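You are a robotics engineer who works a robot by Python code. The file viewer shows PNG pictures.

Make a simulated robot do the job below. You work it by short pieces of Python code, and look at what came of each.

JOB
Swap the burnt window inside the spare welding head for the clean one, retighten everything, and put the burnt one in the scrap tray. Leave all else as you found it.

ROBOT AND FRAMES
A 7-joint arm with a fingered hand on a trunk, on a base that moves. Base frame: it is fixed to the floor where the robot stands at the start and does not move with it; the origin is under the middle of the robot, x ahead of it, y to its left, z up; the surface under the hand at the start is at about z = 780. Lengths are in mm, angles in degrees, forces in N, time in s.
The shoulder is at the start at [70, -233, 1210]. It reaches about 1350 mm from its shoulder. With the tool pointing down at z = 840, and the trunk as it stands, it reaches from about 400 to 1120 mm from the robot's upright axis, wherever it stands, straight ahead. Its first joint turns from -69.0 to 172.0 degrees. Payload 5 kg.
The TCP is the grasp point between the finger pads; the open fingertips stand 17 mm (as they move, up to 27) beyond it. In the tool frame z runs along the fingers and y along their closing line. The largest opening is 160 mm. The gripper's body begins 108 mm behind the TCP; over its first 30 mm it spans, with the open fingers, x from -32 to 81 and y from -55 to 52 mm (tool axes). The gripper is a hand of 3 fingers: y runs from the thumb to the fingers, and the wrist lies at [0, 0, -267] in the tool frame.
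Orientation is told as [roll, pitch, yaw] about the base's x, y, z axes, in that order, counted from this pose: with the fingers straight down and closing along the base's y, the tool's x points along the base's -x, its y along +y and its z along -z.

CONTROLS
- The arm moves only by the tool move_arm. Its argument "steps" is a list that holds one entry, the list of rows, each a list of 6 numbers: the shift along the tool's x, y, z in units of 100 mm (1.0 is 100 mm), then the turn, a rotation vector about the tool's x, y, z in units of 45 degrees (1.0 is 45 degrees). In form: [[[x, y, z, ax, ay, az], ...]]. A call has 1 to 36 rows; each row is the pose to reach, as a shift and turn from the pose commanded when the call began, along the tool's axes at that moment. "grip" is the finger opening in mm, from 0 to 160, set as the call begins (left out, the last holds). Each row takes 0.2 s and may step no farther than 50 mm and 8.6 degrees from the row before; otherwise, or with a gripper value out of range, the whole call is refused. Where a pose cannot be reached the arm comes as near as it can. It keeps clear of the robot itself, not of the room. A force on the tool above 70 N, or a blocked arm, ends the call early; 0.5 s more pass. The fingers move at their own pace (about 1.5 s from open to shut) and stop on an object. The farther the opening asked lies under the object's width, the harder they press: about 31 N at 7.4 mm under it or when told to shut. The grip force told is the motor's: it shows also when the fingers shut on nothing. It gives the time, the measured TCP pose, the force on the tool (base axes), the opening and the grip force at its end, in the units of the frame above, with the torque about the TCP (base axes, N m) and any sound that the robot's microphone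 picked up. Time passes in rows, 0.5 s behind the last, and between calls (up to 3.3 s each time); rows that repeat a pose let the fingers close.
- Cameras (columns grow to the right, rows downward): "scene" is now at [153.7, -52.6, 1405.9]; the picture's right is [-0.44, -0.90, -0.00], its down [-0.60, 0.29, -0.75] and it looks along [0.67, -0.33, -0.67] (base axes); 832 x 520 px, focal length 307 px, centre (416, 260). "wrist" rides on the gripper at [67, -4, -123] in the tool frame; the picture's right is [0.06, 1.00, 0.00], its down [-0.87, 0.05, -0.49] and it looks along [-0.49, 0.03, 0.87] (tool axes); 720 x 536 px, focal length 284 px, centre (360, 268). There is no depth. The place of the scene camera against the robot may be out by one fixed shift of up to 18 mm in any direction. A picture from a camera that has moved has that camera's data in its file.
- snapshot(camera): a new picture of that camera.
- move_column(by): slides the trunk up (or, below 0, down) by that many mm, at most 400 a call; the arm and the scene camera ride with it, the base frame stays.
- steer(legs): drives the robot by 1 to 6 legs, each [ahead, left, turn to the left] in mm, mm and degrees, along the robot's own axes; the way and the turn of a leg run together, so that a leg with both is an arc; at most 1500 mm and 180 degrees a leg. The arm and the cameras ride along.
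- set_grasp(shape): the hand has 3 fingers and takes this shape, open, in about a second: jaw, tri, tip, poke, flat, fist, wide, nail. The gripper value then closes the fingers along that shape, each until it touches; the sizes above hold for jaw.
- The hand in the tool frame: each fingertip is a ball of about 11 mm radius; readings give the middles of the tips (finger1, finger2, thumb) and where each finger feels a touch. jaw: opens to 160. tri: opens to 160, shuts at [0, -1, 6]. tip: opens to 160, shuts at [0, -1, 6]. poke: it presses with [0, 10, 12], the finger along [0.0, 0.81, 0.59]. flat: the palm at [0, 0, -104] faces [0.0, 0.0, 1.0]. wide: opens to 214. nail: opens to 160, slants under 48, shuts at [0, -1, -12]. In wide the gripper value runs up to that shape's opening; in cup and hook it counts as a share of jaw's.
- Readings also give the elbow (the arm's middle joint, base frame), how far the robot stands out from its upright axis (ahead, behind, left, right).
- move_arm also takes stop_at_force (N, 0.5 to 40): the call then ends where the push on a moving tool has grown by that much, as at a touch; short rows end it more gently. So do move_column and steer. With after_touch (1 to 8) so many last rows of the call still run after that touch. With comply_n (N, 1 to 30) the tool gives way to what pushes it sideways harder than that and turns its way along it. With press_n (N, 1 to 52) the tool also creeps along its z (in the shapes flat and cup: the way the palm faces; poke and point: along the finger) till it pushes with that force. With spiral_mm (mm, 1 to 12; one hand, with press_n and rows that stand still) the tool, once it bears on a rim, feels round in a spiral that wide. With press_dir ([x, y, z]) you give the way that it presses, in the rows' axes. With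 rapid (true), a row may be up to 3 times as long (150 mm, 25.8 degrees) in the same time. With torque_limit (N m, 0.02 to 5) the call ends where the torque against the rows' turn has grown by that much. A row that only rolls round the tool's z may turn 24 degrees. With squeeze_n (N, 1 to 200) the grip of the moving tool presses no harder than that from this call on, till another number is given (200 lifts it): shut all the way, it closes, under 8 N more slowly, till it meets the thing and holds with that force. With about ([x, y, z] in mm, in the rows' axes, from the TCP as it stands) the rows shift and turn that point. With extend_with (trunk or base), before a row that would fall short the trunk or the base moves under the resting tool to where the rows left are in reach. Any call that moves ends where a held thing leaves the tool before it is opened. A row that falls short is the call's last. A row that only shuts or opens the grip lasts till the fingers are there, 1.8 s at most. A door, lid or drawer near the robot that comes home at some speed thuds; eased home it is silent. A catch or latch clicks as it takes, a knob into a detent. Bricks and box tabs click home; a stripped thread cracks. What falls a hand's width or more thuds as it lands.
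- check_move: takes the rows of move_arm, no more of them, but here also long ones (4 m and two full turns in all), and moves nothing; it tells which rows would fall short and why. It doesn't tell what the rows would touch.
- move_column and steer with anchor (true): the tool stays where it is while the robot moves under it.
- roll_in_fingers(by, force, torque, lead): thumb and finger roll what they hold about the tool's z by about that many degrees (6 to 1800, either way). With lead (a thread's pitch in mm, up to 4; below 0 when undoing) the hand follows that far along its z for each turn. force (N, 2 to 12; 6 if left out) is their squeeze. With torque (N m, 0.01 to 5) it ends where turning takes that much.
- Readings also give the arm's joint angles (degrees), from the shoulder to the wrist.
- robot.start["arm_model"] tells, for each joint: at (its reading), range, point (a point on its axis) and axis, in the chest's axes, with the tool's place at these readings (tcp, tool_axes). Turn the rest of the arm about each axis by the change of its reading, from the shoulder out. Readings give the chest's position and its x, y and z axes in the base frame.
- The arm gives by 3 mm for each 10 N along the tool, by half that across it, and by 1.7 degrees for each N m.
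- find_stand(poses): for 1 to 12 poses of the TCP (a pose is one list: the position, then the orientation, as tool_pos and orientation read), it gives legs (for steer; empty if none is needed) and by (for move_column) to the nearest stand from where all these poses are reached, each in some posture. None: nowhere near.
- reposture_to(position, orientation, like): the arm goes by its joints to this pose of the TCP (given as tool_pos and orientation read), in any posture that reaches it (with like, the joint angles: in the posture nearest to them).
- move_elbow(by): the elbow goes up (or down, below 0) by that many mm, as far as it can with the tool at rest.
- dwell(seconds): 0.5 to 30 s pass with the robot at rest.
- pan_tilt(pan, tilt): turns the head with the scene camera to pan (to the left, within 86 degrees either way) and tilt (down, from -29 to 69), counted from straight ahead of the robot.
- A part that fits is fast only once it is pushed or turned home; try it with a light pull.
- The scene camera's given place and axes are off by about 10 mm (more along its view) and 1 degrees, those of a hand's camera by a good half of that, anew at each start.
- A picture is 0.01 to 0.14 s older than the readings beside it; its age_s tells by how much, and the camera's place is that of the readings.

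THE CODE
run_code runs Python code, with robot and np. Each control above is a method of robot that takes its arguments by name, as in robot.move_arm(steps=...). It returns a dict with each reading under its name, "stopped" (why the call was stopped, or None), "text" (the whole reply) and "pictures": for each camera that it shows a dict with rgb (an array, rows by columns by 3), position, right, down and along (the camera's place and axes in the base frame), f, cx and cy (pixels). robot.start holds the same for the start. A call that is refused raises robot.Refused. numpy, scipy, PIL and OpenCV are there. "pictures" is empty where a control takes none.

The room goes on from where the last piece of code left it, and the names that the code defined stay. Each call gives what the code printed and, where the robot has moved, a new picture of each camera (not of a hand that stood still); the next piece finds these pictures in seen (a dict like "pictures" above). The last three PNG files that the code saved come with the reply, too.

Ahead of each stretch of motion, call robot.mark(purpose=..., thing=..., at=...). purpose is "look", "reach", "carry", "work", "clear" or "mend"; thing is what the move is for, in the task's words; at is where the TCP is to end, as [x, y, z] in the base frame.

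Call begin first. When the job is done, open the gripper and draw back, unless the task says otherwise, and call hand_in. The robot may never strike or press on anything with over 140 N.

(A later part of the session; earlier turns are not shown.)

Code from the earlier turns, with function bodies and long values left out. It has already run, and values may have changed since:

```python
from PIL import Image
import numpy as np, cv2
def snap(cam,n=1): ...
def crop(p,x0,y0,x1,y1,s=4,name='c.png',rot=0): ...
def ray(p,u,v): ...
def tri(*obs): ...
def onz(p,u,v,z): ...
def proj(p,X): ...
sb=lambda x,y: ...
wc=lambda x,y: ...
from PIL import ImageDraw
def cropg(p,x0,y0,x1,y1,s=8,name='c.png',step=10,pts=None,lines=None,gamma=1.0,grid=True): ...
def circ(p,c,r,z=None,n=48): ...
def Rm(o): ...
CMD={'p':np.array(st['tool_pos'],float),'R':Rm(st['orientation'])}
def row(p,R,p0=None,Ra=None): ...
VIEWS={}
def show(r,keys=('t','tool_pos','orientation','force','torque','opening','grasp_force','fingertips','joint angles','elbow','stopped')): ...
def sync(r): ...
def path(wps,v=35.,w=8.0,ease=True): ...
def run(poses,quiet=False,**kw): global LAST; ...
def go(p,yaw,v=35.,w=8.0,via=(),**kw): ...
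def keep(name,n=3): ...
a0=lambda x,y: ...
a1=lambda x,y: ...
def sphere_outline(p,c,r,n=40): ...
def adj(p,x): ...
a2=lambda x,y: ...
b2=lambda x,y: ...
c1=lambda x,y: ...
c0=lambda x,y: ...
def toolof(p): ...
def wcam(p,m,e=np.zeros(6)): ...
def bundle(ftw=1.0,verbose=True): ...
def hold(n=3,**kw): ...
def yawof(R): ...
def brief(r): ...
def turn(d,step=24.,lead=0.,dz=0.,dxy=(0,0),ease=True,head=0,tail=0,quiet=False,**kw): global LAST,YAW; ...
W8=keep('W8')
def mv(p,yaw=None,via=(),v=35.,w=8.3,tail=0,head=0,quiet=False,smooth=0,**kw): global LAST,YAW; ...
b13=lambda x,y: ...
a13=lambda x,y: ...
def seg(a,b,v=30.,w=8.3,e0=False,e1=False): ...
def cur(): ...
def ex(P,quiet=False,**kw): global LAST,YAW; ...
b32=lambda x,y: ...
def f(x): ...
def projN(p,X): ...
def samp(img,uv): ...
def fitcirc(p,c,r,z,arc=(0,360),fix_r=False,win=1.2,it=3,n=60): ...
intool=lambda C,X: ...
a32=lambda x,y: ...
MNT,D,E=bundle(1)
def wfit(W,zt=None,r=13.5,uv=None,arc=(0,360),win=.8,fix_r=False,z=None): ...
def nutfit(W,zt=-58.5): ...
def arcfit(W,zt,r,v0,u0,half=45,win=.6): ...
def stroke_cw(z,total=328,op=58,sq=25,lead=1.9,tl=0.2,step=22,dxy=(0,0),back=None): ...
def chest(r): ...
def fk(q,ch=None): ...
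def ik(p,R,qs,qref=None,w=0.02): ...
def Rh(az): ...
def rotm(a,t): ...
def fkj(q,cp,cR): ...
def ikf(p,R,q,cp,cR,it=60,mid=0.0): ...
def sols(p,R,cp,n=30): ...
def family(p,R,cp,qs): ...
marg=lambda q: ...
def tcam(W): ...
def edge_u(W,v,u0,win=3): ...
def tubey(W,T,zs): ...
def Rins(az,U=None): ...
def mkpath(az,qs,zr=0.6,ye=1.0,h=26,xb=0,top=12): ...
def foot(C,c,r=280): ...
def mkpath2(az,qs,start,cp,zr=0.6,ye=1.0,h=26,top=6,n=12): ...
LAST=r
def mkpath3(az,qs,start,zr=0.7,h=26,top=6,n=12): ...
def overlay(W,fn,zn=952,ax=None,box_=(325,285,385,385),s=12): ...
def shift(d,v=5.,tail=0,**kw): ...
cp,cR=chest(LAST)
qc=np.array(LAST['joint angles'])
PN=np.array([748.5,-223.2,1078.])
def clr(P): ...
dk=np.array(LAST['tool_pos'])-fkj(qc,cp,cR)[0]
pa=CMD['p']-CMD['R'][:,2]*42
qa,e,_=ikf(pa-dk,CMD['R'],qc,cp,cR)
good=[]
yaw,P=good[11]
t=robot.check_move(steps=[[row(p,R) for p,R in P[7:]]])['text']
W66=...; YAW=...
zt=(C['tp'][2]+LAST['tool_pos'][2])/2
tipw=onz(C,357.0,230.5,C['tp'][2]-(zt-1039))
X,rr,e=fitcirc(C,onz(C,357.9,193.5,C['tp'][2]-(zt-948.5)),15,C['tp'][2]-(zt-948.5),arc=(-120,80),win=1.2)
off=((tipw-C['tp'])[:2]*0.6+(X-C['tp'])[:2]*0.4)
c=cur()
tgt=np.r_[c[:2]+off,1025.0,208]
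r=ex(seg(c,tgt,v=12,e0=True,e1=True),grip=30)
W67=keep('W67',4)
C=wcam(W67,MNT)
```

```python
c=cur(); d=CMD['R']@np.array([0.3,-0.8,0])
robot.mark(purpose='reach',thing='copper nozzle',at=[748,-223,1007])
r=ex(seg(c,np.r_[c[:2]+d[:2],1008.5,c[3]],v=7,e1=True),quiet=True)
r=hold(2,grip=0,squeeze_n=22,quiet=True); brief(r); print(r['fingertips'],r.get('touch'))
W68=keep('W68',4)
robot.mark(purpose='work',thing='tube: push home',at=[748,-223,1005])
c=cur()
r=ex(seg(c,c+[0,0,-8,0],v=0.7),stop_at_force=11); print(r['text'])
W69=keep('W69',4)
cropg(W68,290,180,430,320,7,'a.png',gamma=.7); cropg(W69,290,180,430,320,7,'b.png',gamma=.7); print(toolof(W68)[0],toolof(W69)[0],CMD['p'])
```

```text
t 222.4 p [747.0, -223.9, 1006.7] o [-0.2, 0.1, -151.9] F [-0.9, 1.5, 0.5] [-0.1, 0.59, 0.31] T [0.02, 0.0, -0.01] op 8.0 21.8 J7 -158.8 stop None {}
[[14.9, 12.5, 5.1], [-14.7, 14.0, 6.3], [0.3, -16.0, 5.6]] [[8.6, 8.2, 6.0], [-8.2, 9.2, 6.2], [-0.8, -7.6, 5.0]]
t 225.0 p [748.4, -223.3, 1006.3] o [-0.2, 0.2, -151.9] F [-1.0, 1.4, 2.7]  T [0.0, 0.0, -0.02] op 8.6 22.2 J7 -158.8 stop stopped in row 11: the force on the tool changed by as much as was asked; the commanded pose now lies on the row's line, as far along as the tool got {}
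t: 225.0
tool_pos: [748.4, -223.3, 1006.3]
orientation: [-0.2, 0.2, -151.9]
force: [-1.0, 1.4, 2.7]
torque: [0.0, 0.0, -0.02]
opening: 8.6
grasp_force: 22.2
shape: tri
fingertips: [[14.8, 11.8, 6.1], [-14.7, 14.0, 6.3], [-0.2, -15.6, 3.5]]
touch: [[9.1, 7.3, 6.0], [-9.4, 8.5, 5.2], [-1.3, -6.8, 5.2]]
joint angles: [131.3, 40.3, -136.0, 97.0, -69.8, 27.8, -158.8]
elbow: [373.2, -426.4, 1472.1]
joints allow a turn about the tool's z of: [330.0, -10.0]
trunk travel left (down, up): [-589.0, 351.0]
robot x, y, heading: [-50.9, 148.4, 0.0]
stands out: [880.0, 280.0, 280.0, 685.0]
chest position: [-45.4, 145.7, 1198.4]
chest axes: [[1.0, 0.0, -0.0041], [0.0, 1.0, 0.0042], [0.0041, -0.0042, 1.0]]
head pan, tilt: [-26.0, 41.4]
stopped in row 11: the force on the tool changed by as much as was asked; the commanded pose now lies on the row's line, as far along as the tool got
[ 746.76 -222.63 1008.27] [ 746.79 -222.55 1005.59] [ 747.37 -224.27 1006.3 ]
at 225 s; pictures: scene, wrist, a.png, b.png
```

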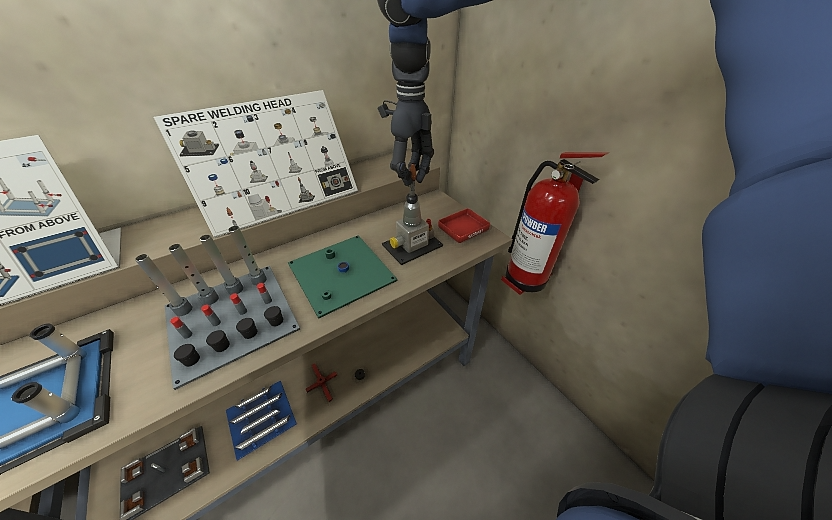

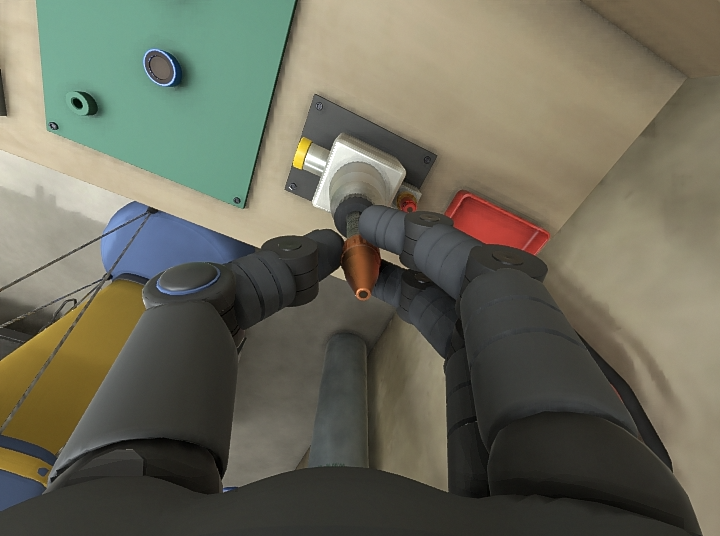

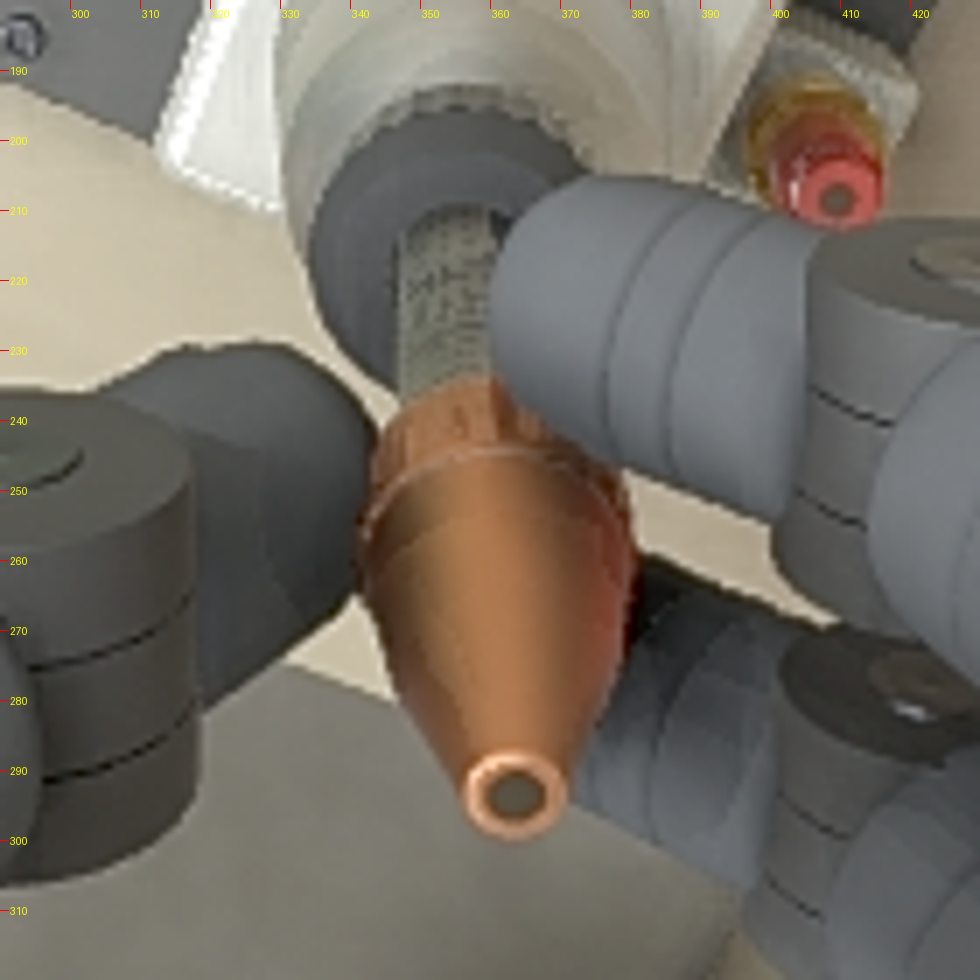

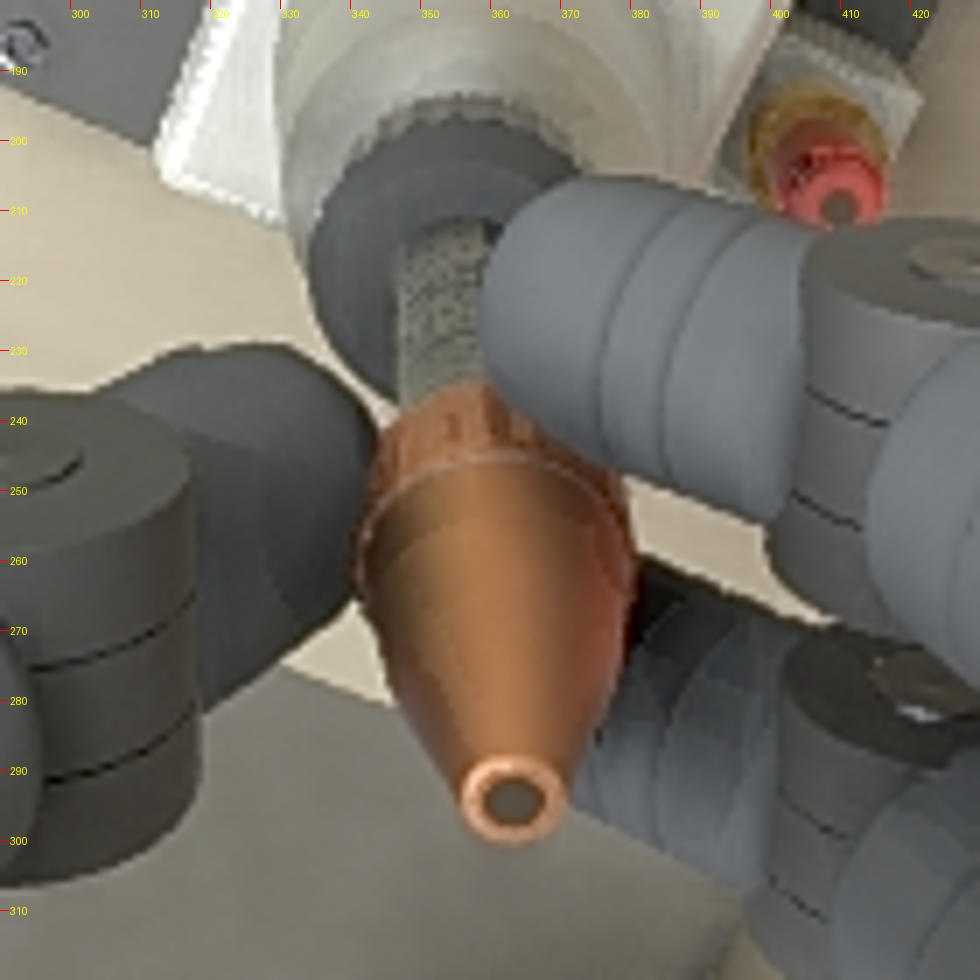

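```python
def noz(W,tipuv,nutuv,ztip,znut):
    T=tcam(W); a=onz(T,*tipuv,ztip); b=onz(T,*nutuv,znut); return a,b
print(noz(W69,(363.3,294.3),(355.5,219.5),-32.5,54))
c=cur(); d=CMD['R']@np.array([0,-3.6,0])
r=ex(seg(c,np.r_[c[:2]+d[:2],c[2]+1.0,c[3]],v=2)+[np.r_[c[:2]+d[:2],c[2]+1.0,c[3]]]*2)
W70=keep('W70',4)
cropg(W70,290,180,430,320,7,'a.png',gamma=.7); print(toolof(W70)[0],CMD['p'])
```

```text
(array([ -0.01,   5.46, -32.5 ]), array([ 0.81,  0.78, 54.  ]))
t 226.5 p [746.2, -221.9, 1006.8] o [-0.1, 0.2, -151.9] F [0.4, -2.1, -0.5] [0.83, -0.73, 0.07] T [-0.05, -0.04, -0.01] op 8.6 22.2 J7 -158.3 stop None {}
[ 746.08 -219.35 1006.08] [ 745.68 -221.09 1007.3 ]
at 227 s; pictures: scene, wrist, a.png
```

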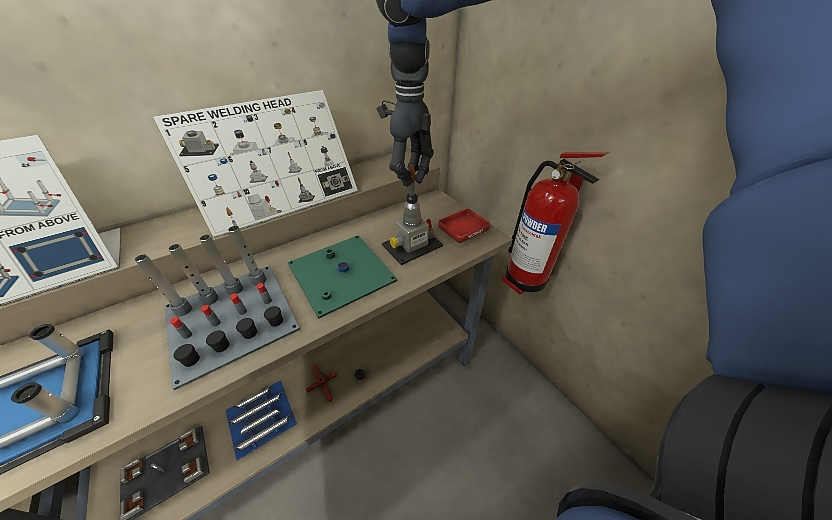

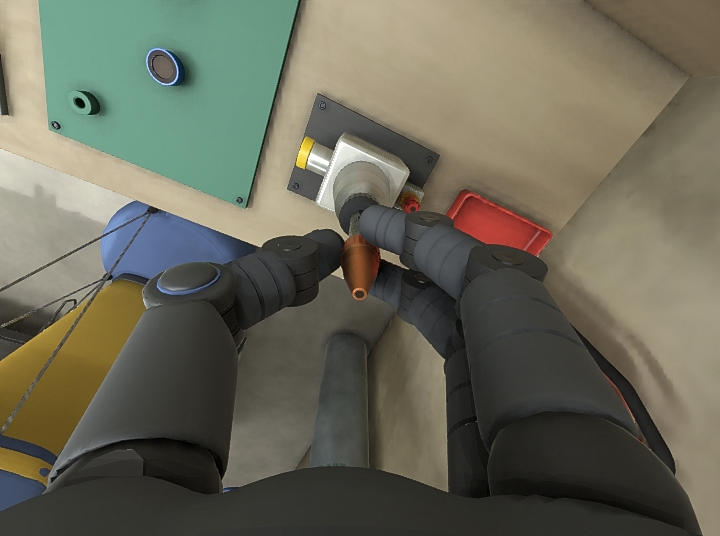

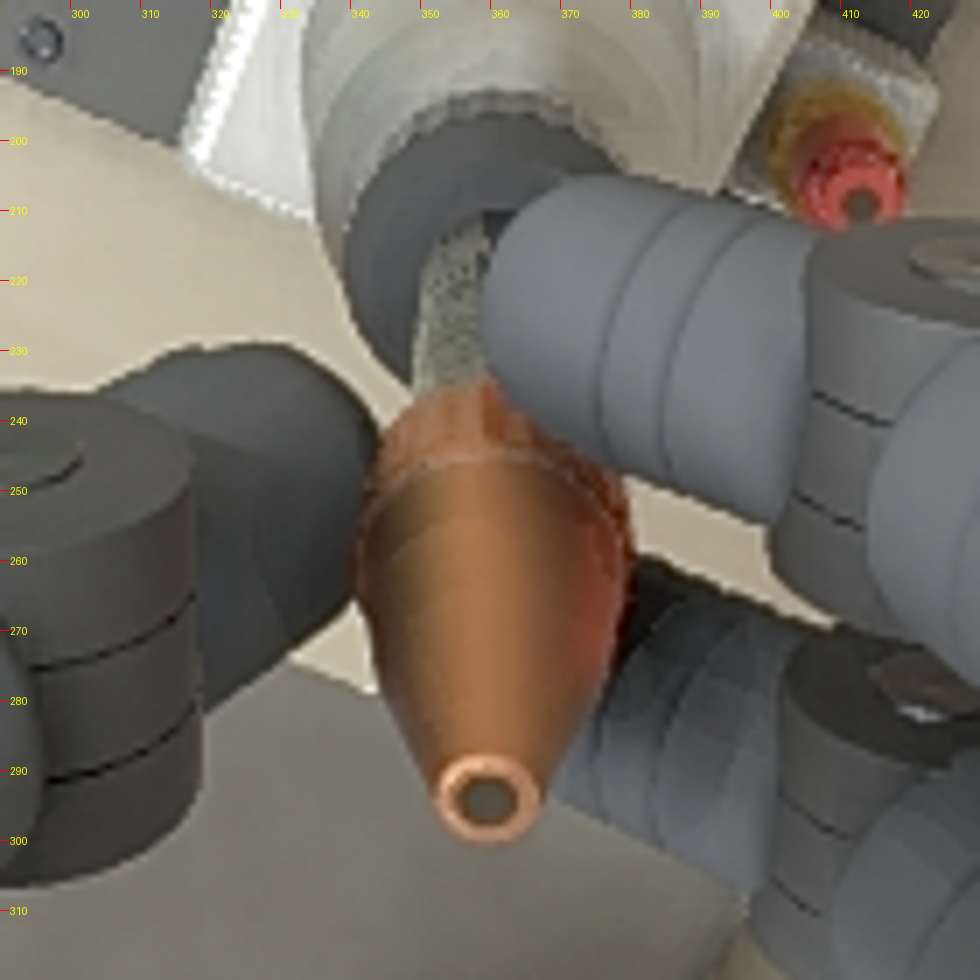

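```python
print(noz(W70,(359.6,294),(360.6,219),-32.5,54))
for dz in (-3,-2.5,-2.5):
    r=turn(0,dz=dz,tail=3,squeeze_n=28)
    if r.get('heard') or r['mean force'][2]>16: break
W71=keep('W71',4); print(r['fingertips'],r.get('touch'))
cropg(W71,290,180,430,320,7,'a.png',gamma=.7); print(toolof(W71)[0],CMD['p'])
```

```text
(array([  0.05,   3.95, -32.5 ]), array([ 1.35,  4.17, 54.  ]))
t 227.5 p [745.7, -220.6, 1006.5] o [-0.1, 0.1, -152.0] F [1.1, -1.2, 3.9] [0.8, -0.59, 3.37] T [-0.07, -0.07, -0.03] op 8.6 28.2 J7 -158.3 stop None {}
t 228.3 p [745.6, -220.6, 1006.1] o [-0.1, 0.2, -152.0] F [1.1, -0.9, 8.5] [1.15, -0.69, 7.84] T [-0.09, -0.06, 0.03] op 8.7 28.0 J7 -158.2 stop None {}
t 229.2 p [745.7, -220.6, 1005.0] o [-0.1, 0.2, -152.0] F [0.2, -1.1, 13.2] [0.34, -0.77, 12.94] T [-0.06, -0.08, -0.08] op 9.1 28.2 J7 -158.3 stop None {}
[[14.8, 11.8, 6.1], [-14.6, 13.8, 5.3], [0.5, -14.9, 4.1]] [[8.8, 7.9, 4.4], [-9.0, 9.4, 5.6], [-0.9, -7.5, 4.6]]
[ 746.56 -219.35 1004.88] [ 745.68 -221.09  999.3 ]
at 229 s; pictures: scene, wrist, a.png
```

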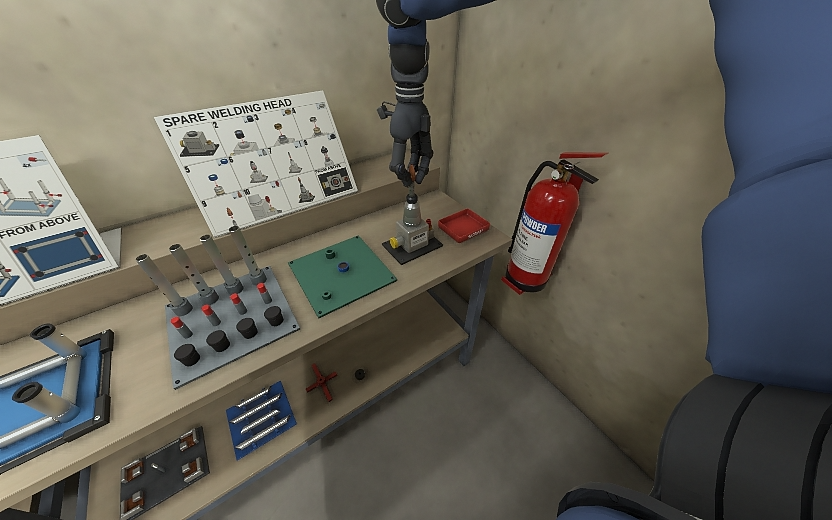

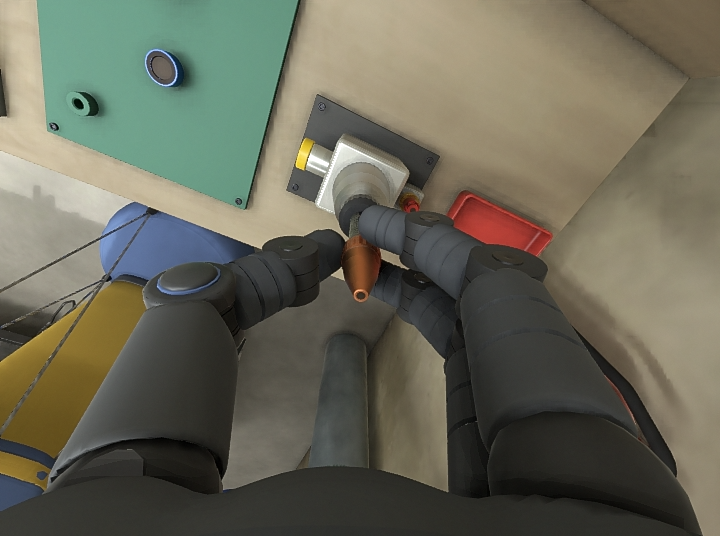

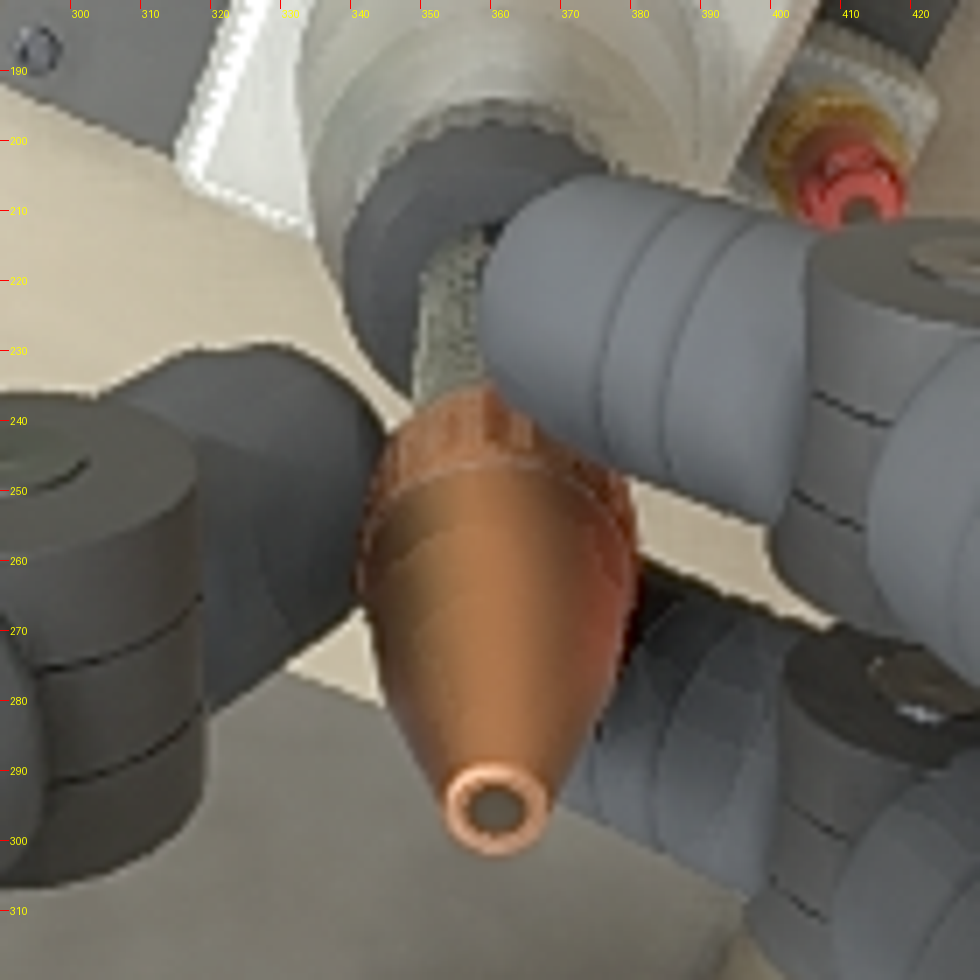

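```python
import inspect
S=snap('scene',4); W=keep('W72',4)
Image.fromarray(S['rgb']).resize((1664,1040),Image.BICUBIC).save('s.png')
Image.fromarray(W['rgb']).resize((1440,1072),Image.BICUBIC).save('w.png')
a=np.hstack([VIEWS['W2']['rgb'],VIEWS['W3']['rgb']]); b=np.hstack([VIEWS['W8']['rgb'],VIEWS['W9']['rgb']])
Image.fromarray(np.vstack([a,b])).save('old.png')
for k in ['W0','W1','W2','W3','W4','W5','W6','W7','W8','W9','W10','W11','W12']:
    print(k,VIEWS[k]['tp'])
```

```text
W0 [ 669.3 -137.2 1104.5]
W1 [ 748.4 -222.8 1075.5]
W2 [ 744.8 -221.8 1023.3]
W3 [ 746.8 -223.7 1021.4]
W4 [ 746.9 -224.1 1021.6]
W5 [ 748.3 -224.  1022.7]
W6 [ 748.3 -224.3 1023.2]
W7 [ 748.3 -224.3 1023.6]
W8 [ 747.  -223.2 1024.5]
W9 [ 748.2 -226.1 1024.5]
W10 [ 746.7 -223.8 1026.9]
W11 [ 747.3 -223.5 1043.5]
W12 [ 709.7 -152.  1032.2]
at 229 s; pictures: s.png, w.png, old.png
```

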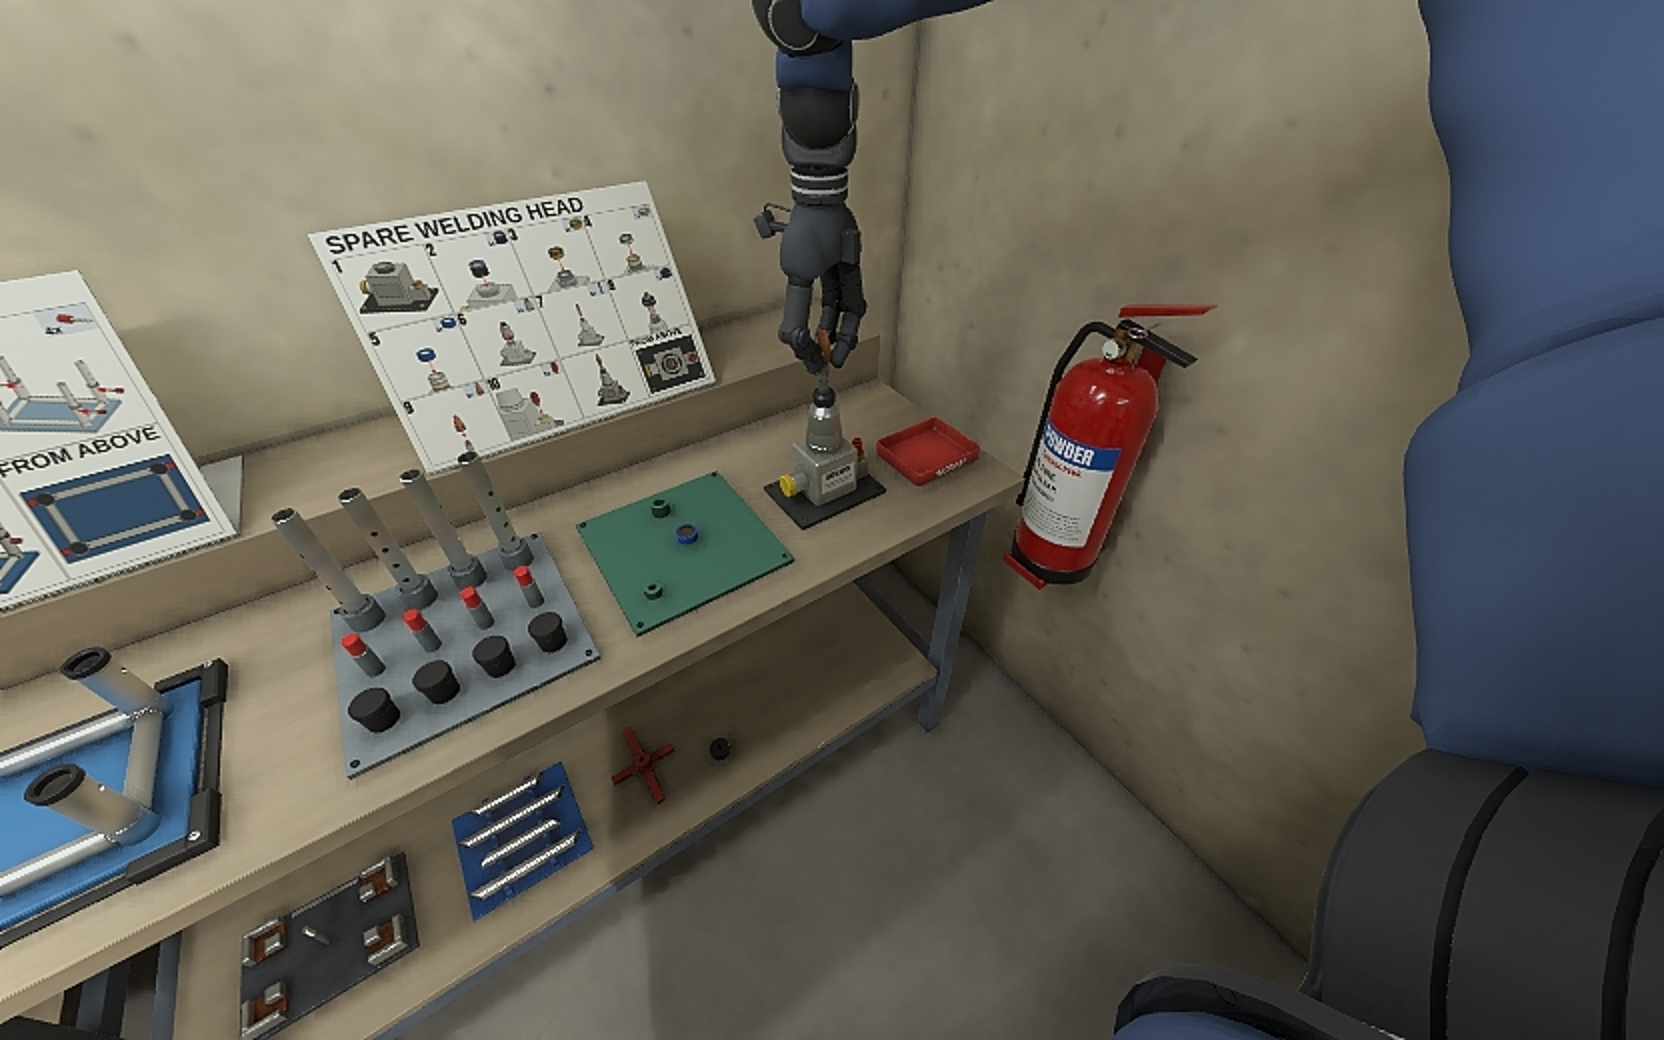

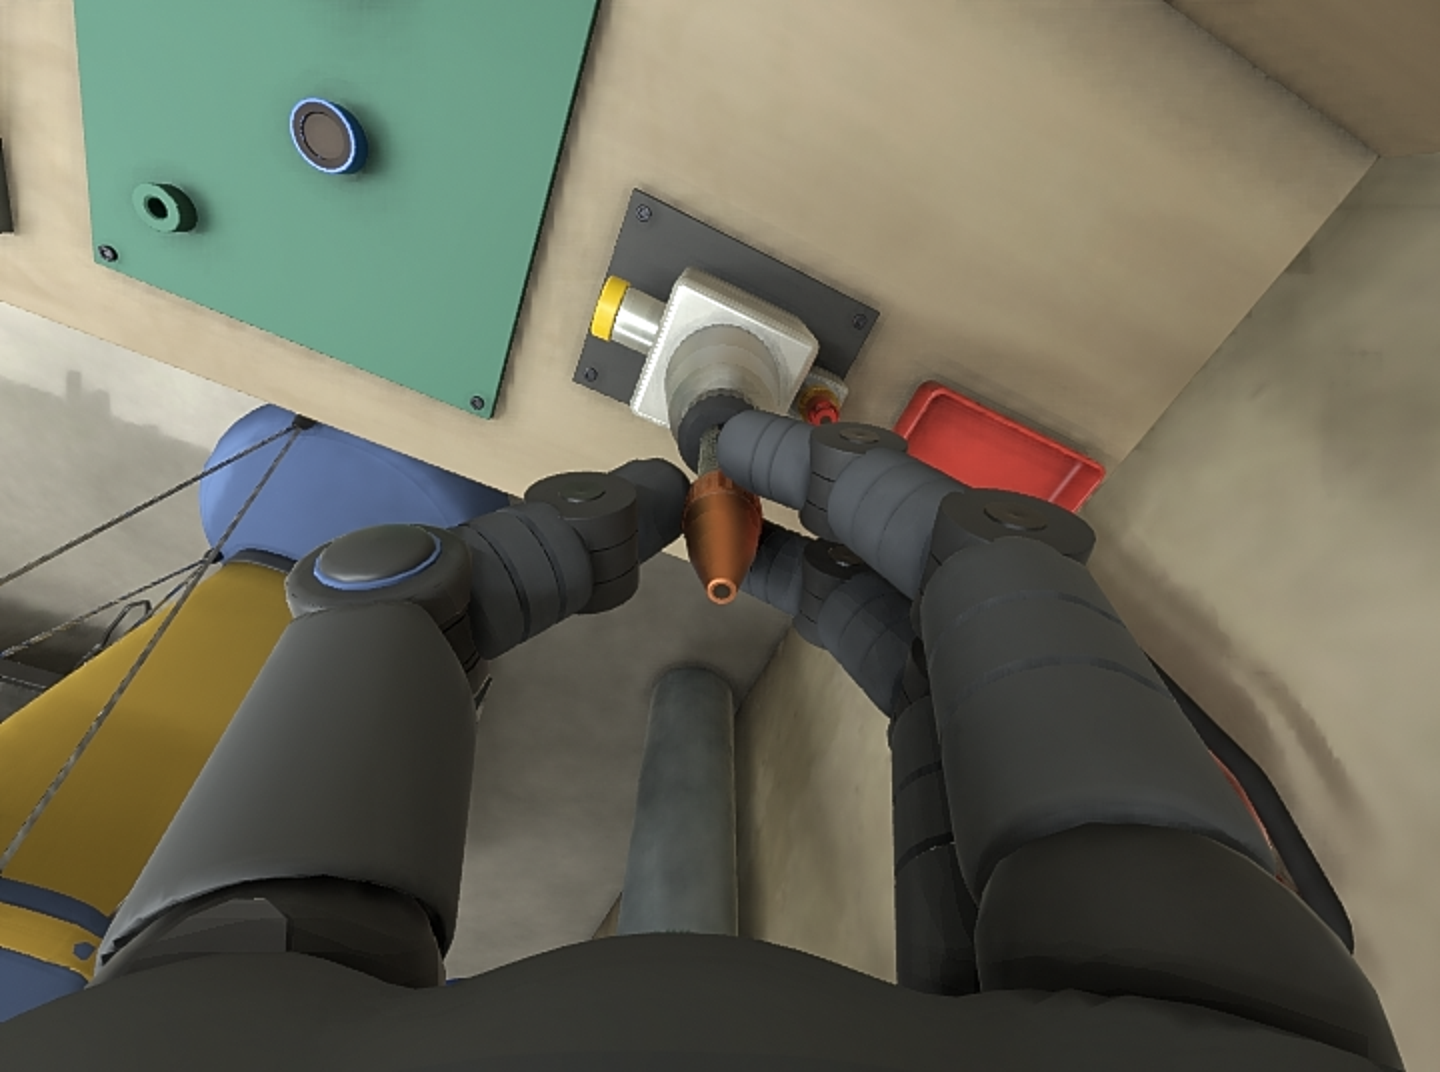

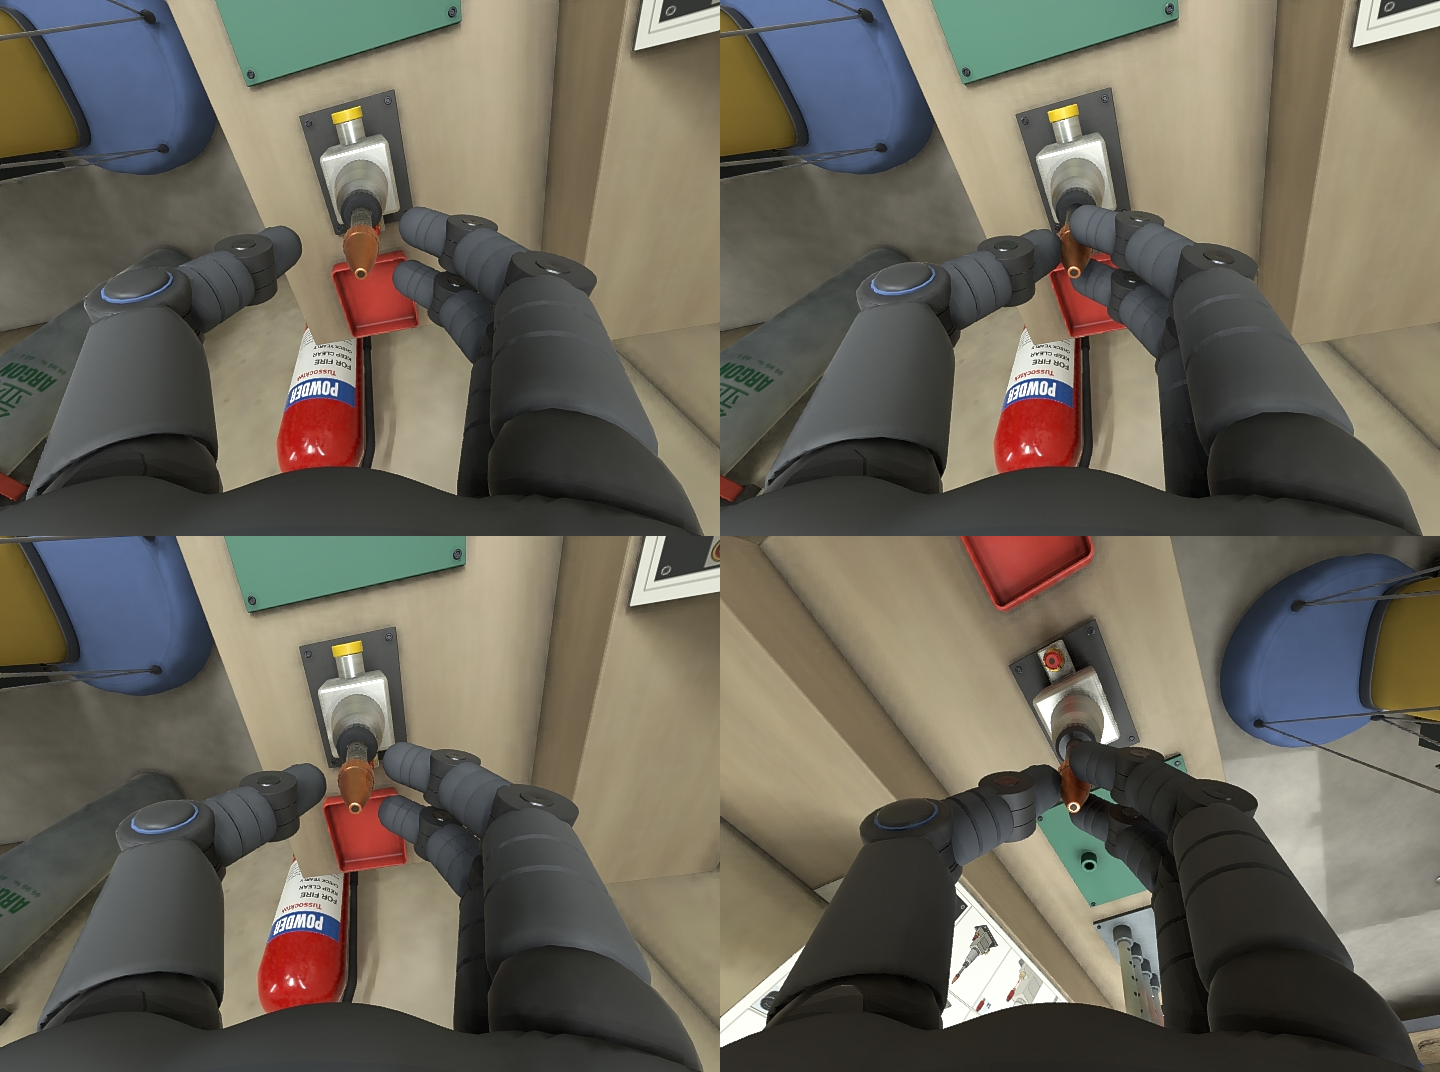

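```python
keys=list(VIEWS.keys())
def sheet(ks,name,w=360,h=268,cols=5):
    rows=(len(ks)+cols-1)//cols
    im=Image.new('RGB',(w*cols,h*rows))
    for i,k in enumerate(ks):
        t=Image.fromarray(VIEWS[k]['rgb']).resize((w,h),Image.LANCZOS); d=ImageDraw.Draw(t); d.text((4,4),k+' '+str(VIEWS[k]['tp'].round(0)),fill=(255,255,0))
        im.paste(t,((i%cols)*w,(i//cols)*h))
    im.save(name)
sheet(keys[:25],'a.png'); sheet(keys[25:50],'b.png'); sheet(keys[50:],'c.png')
```

```text
at 229 s; pictures: a.png, b.png, c.png
```

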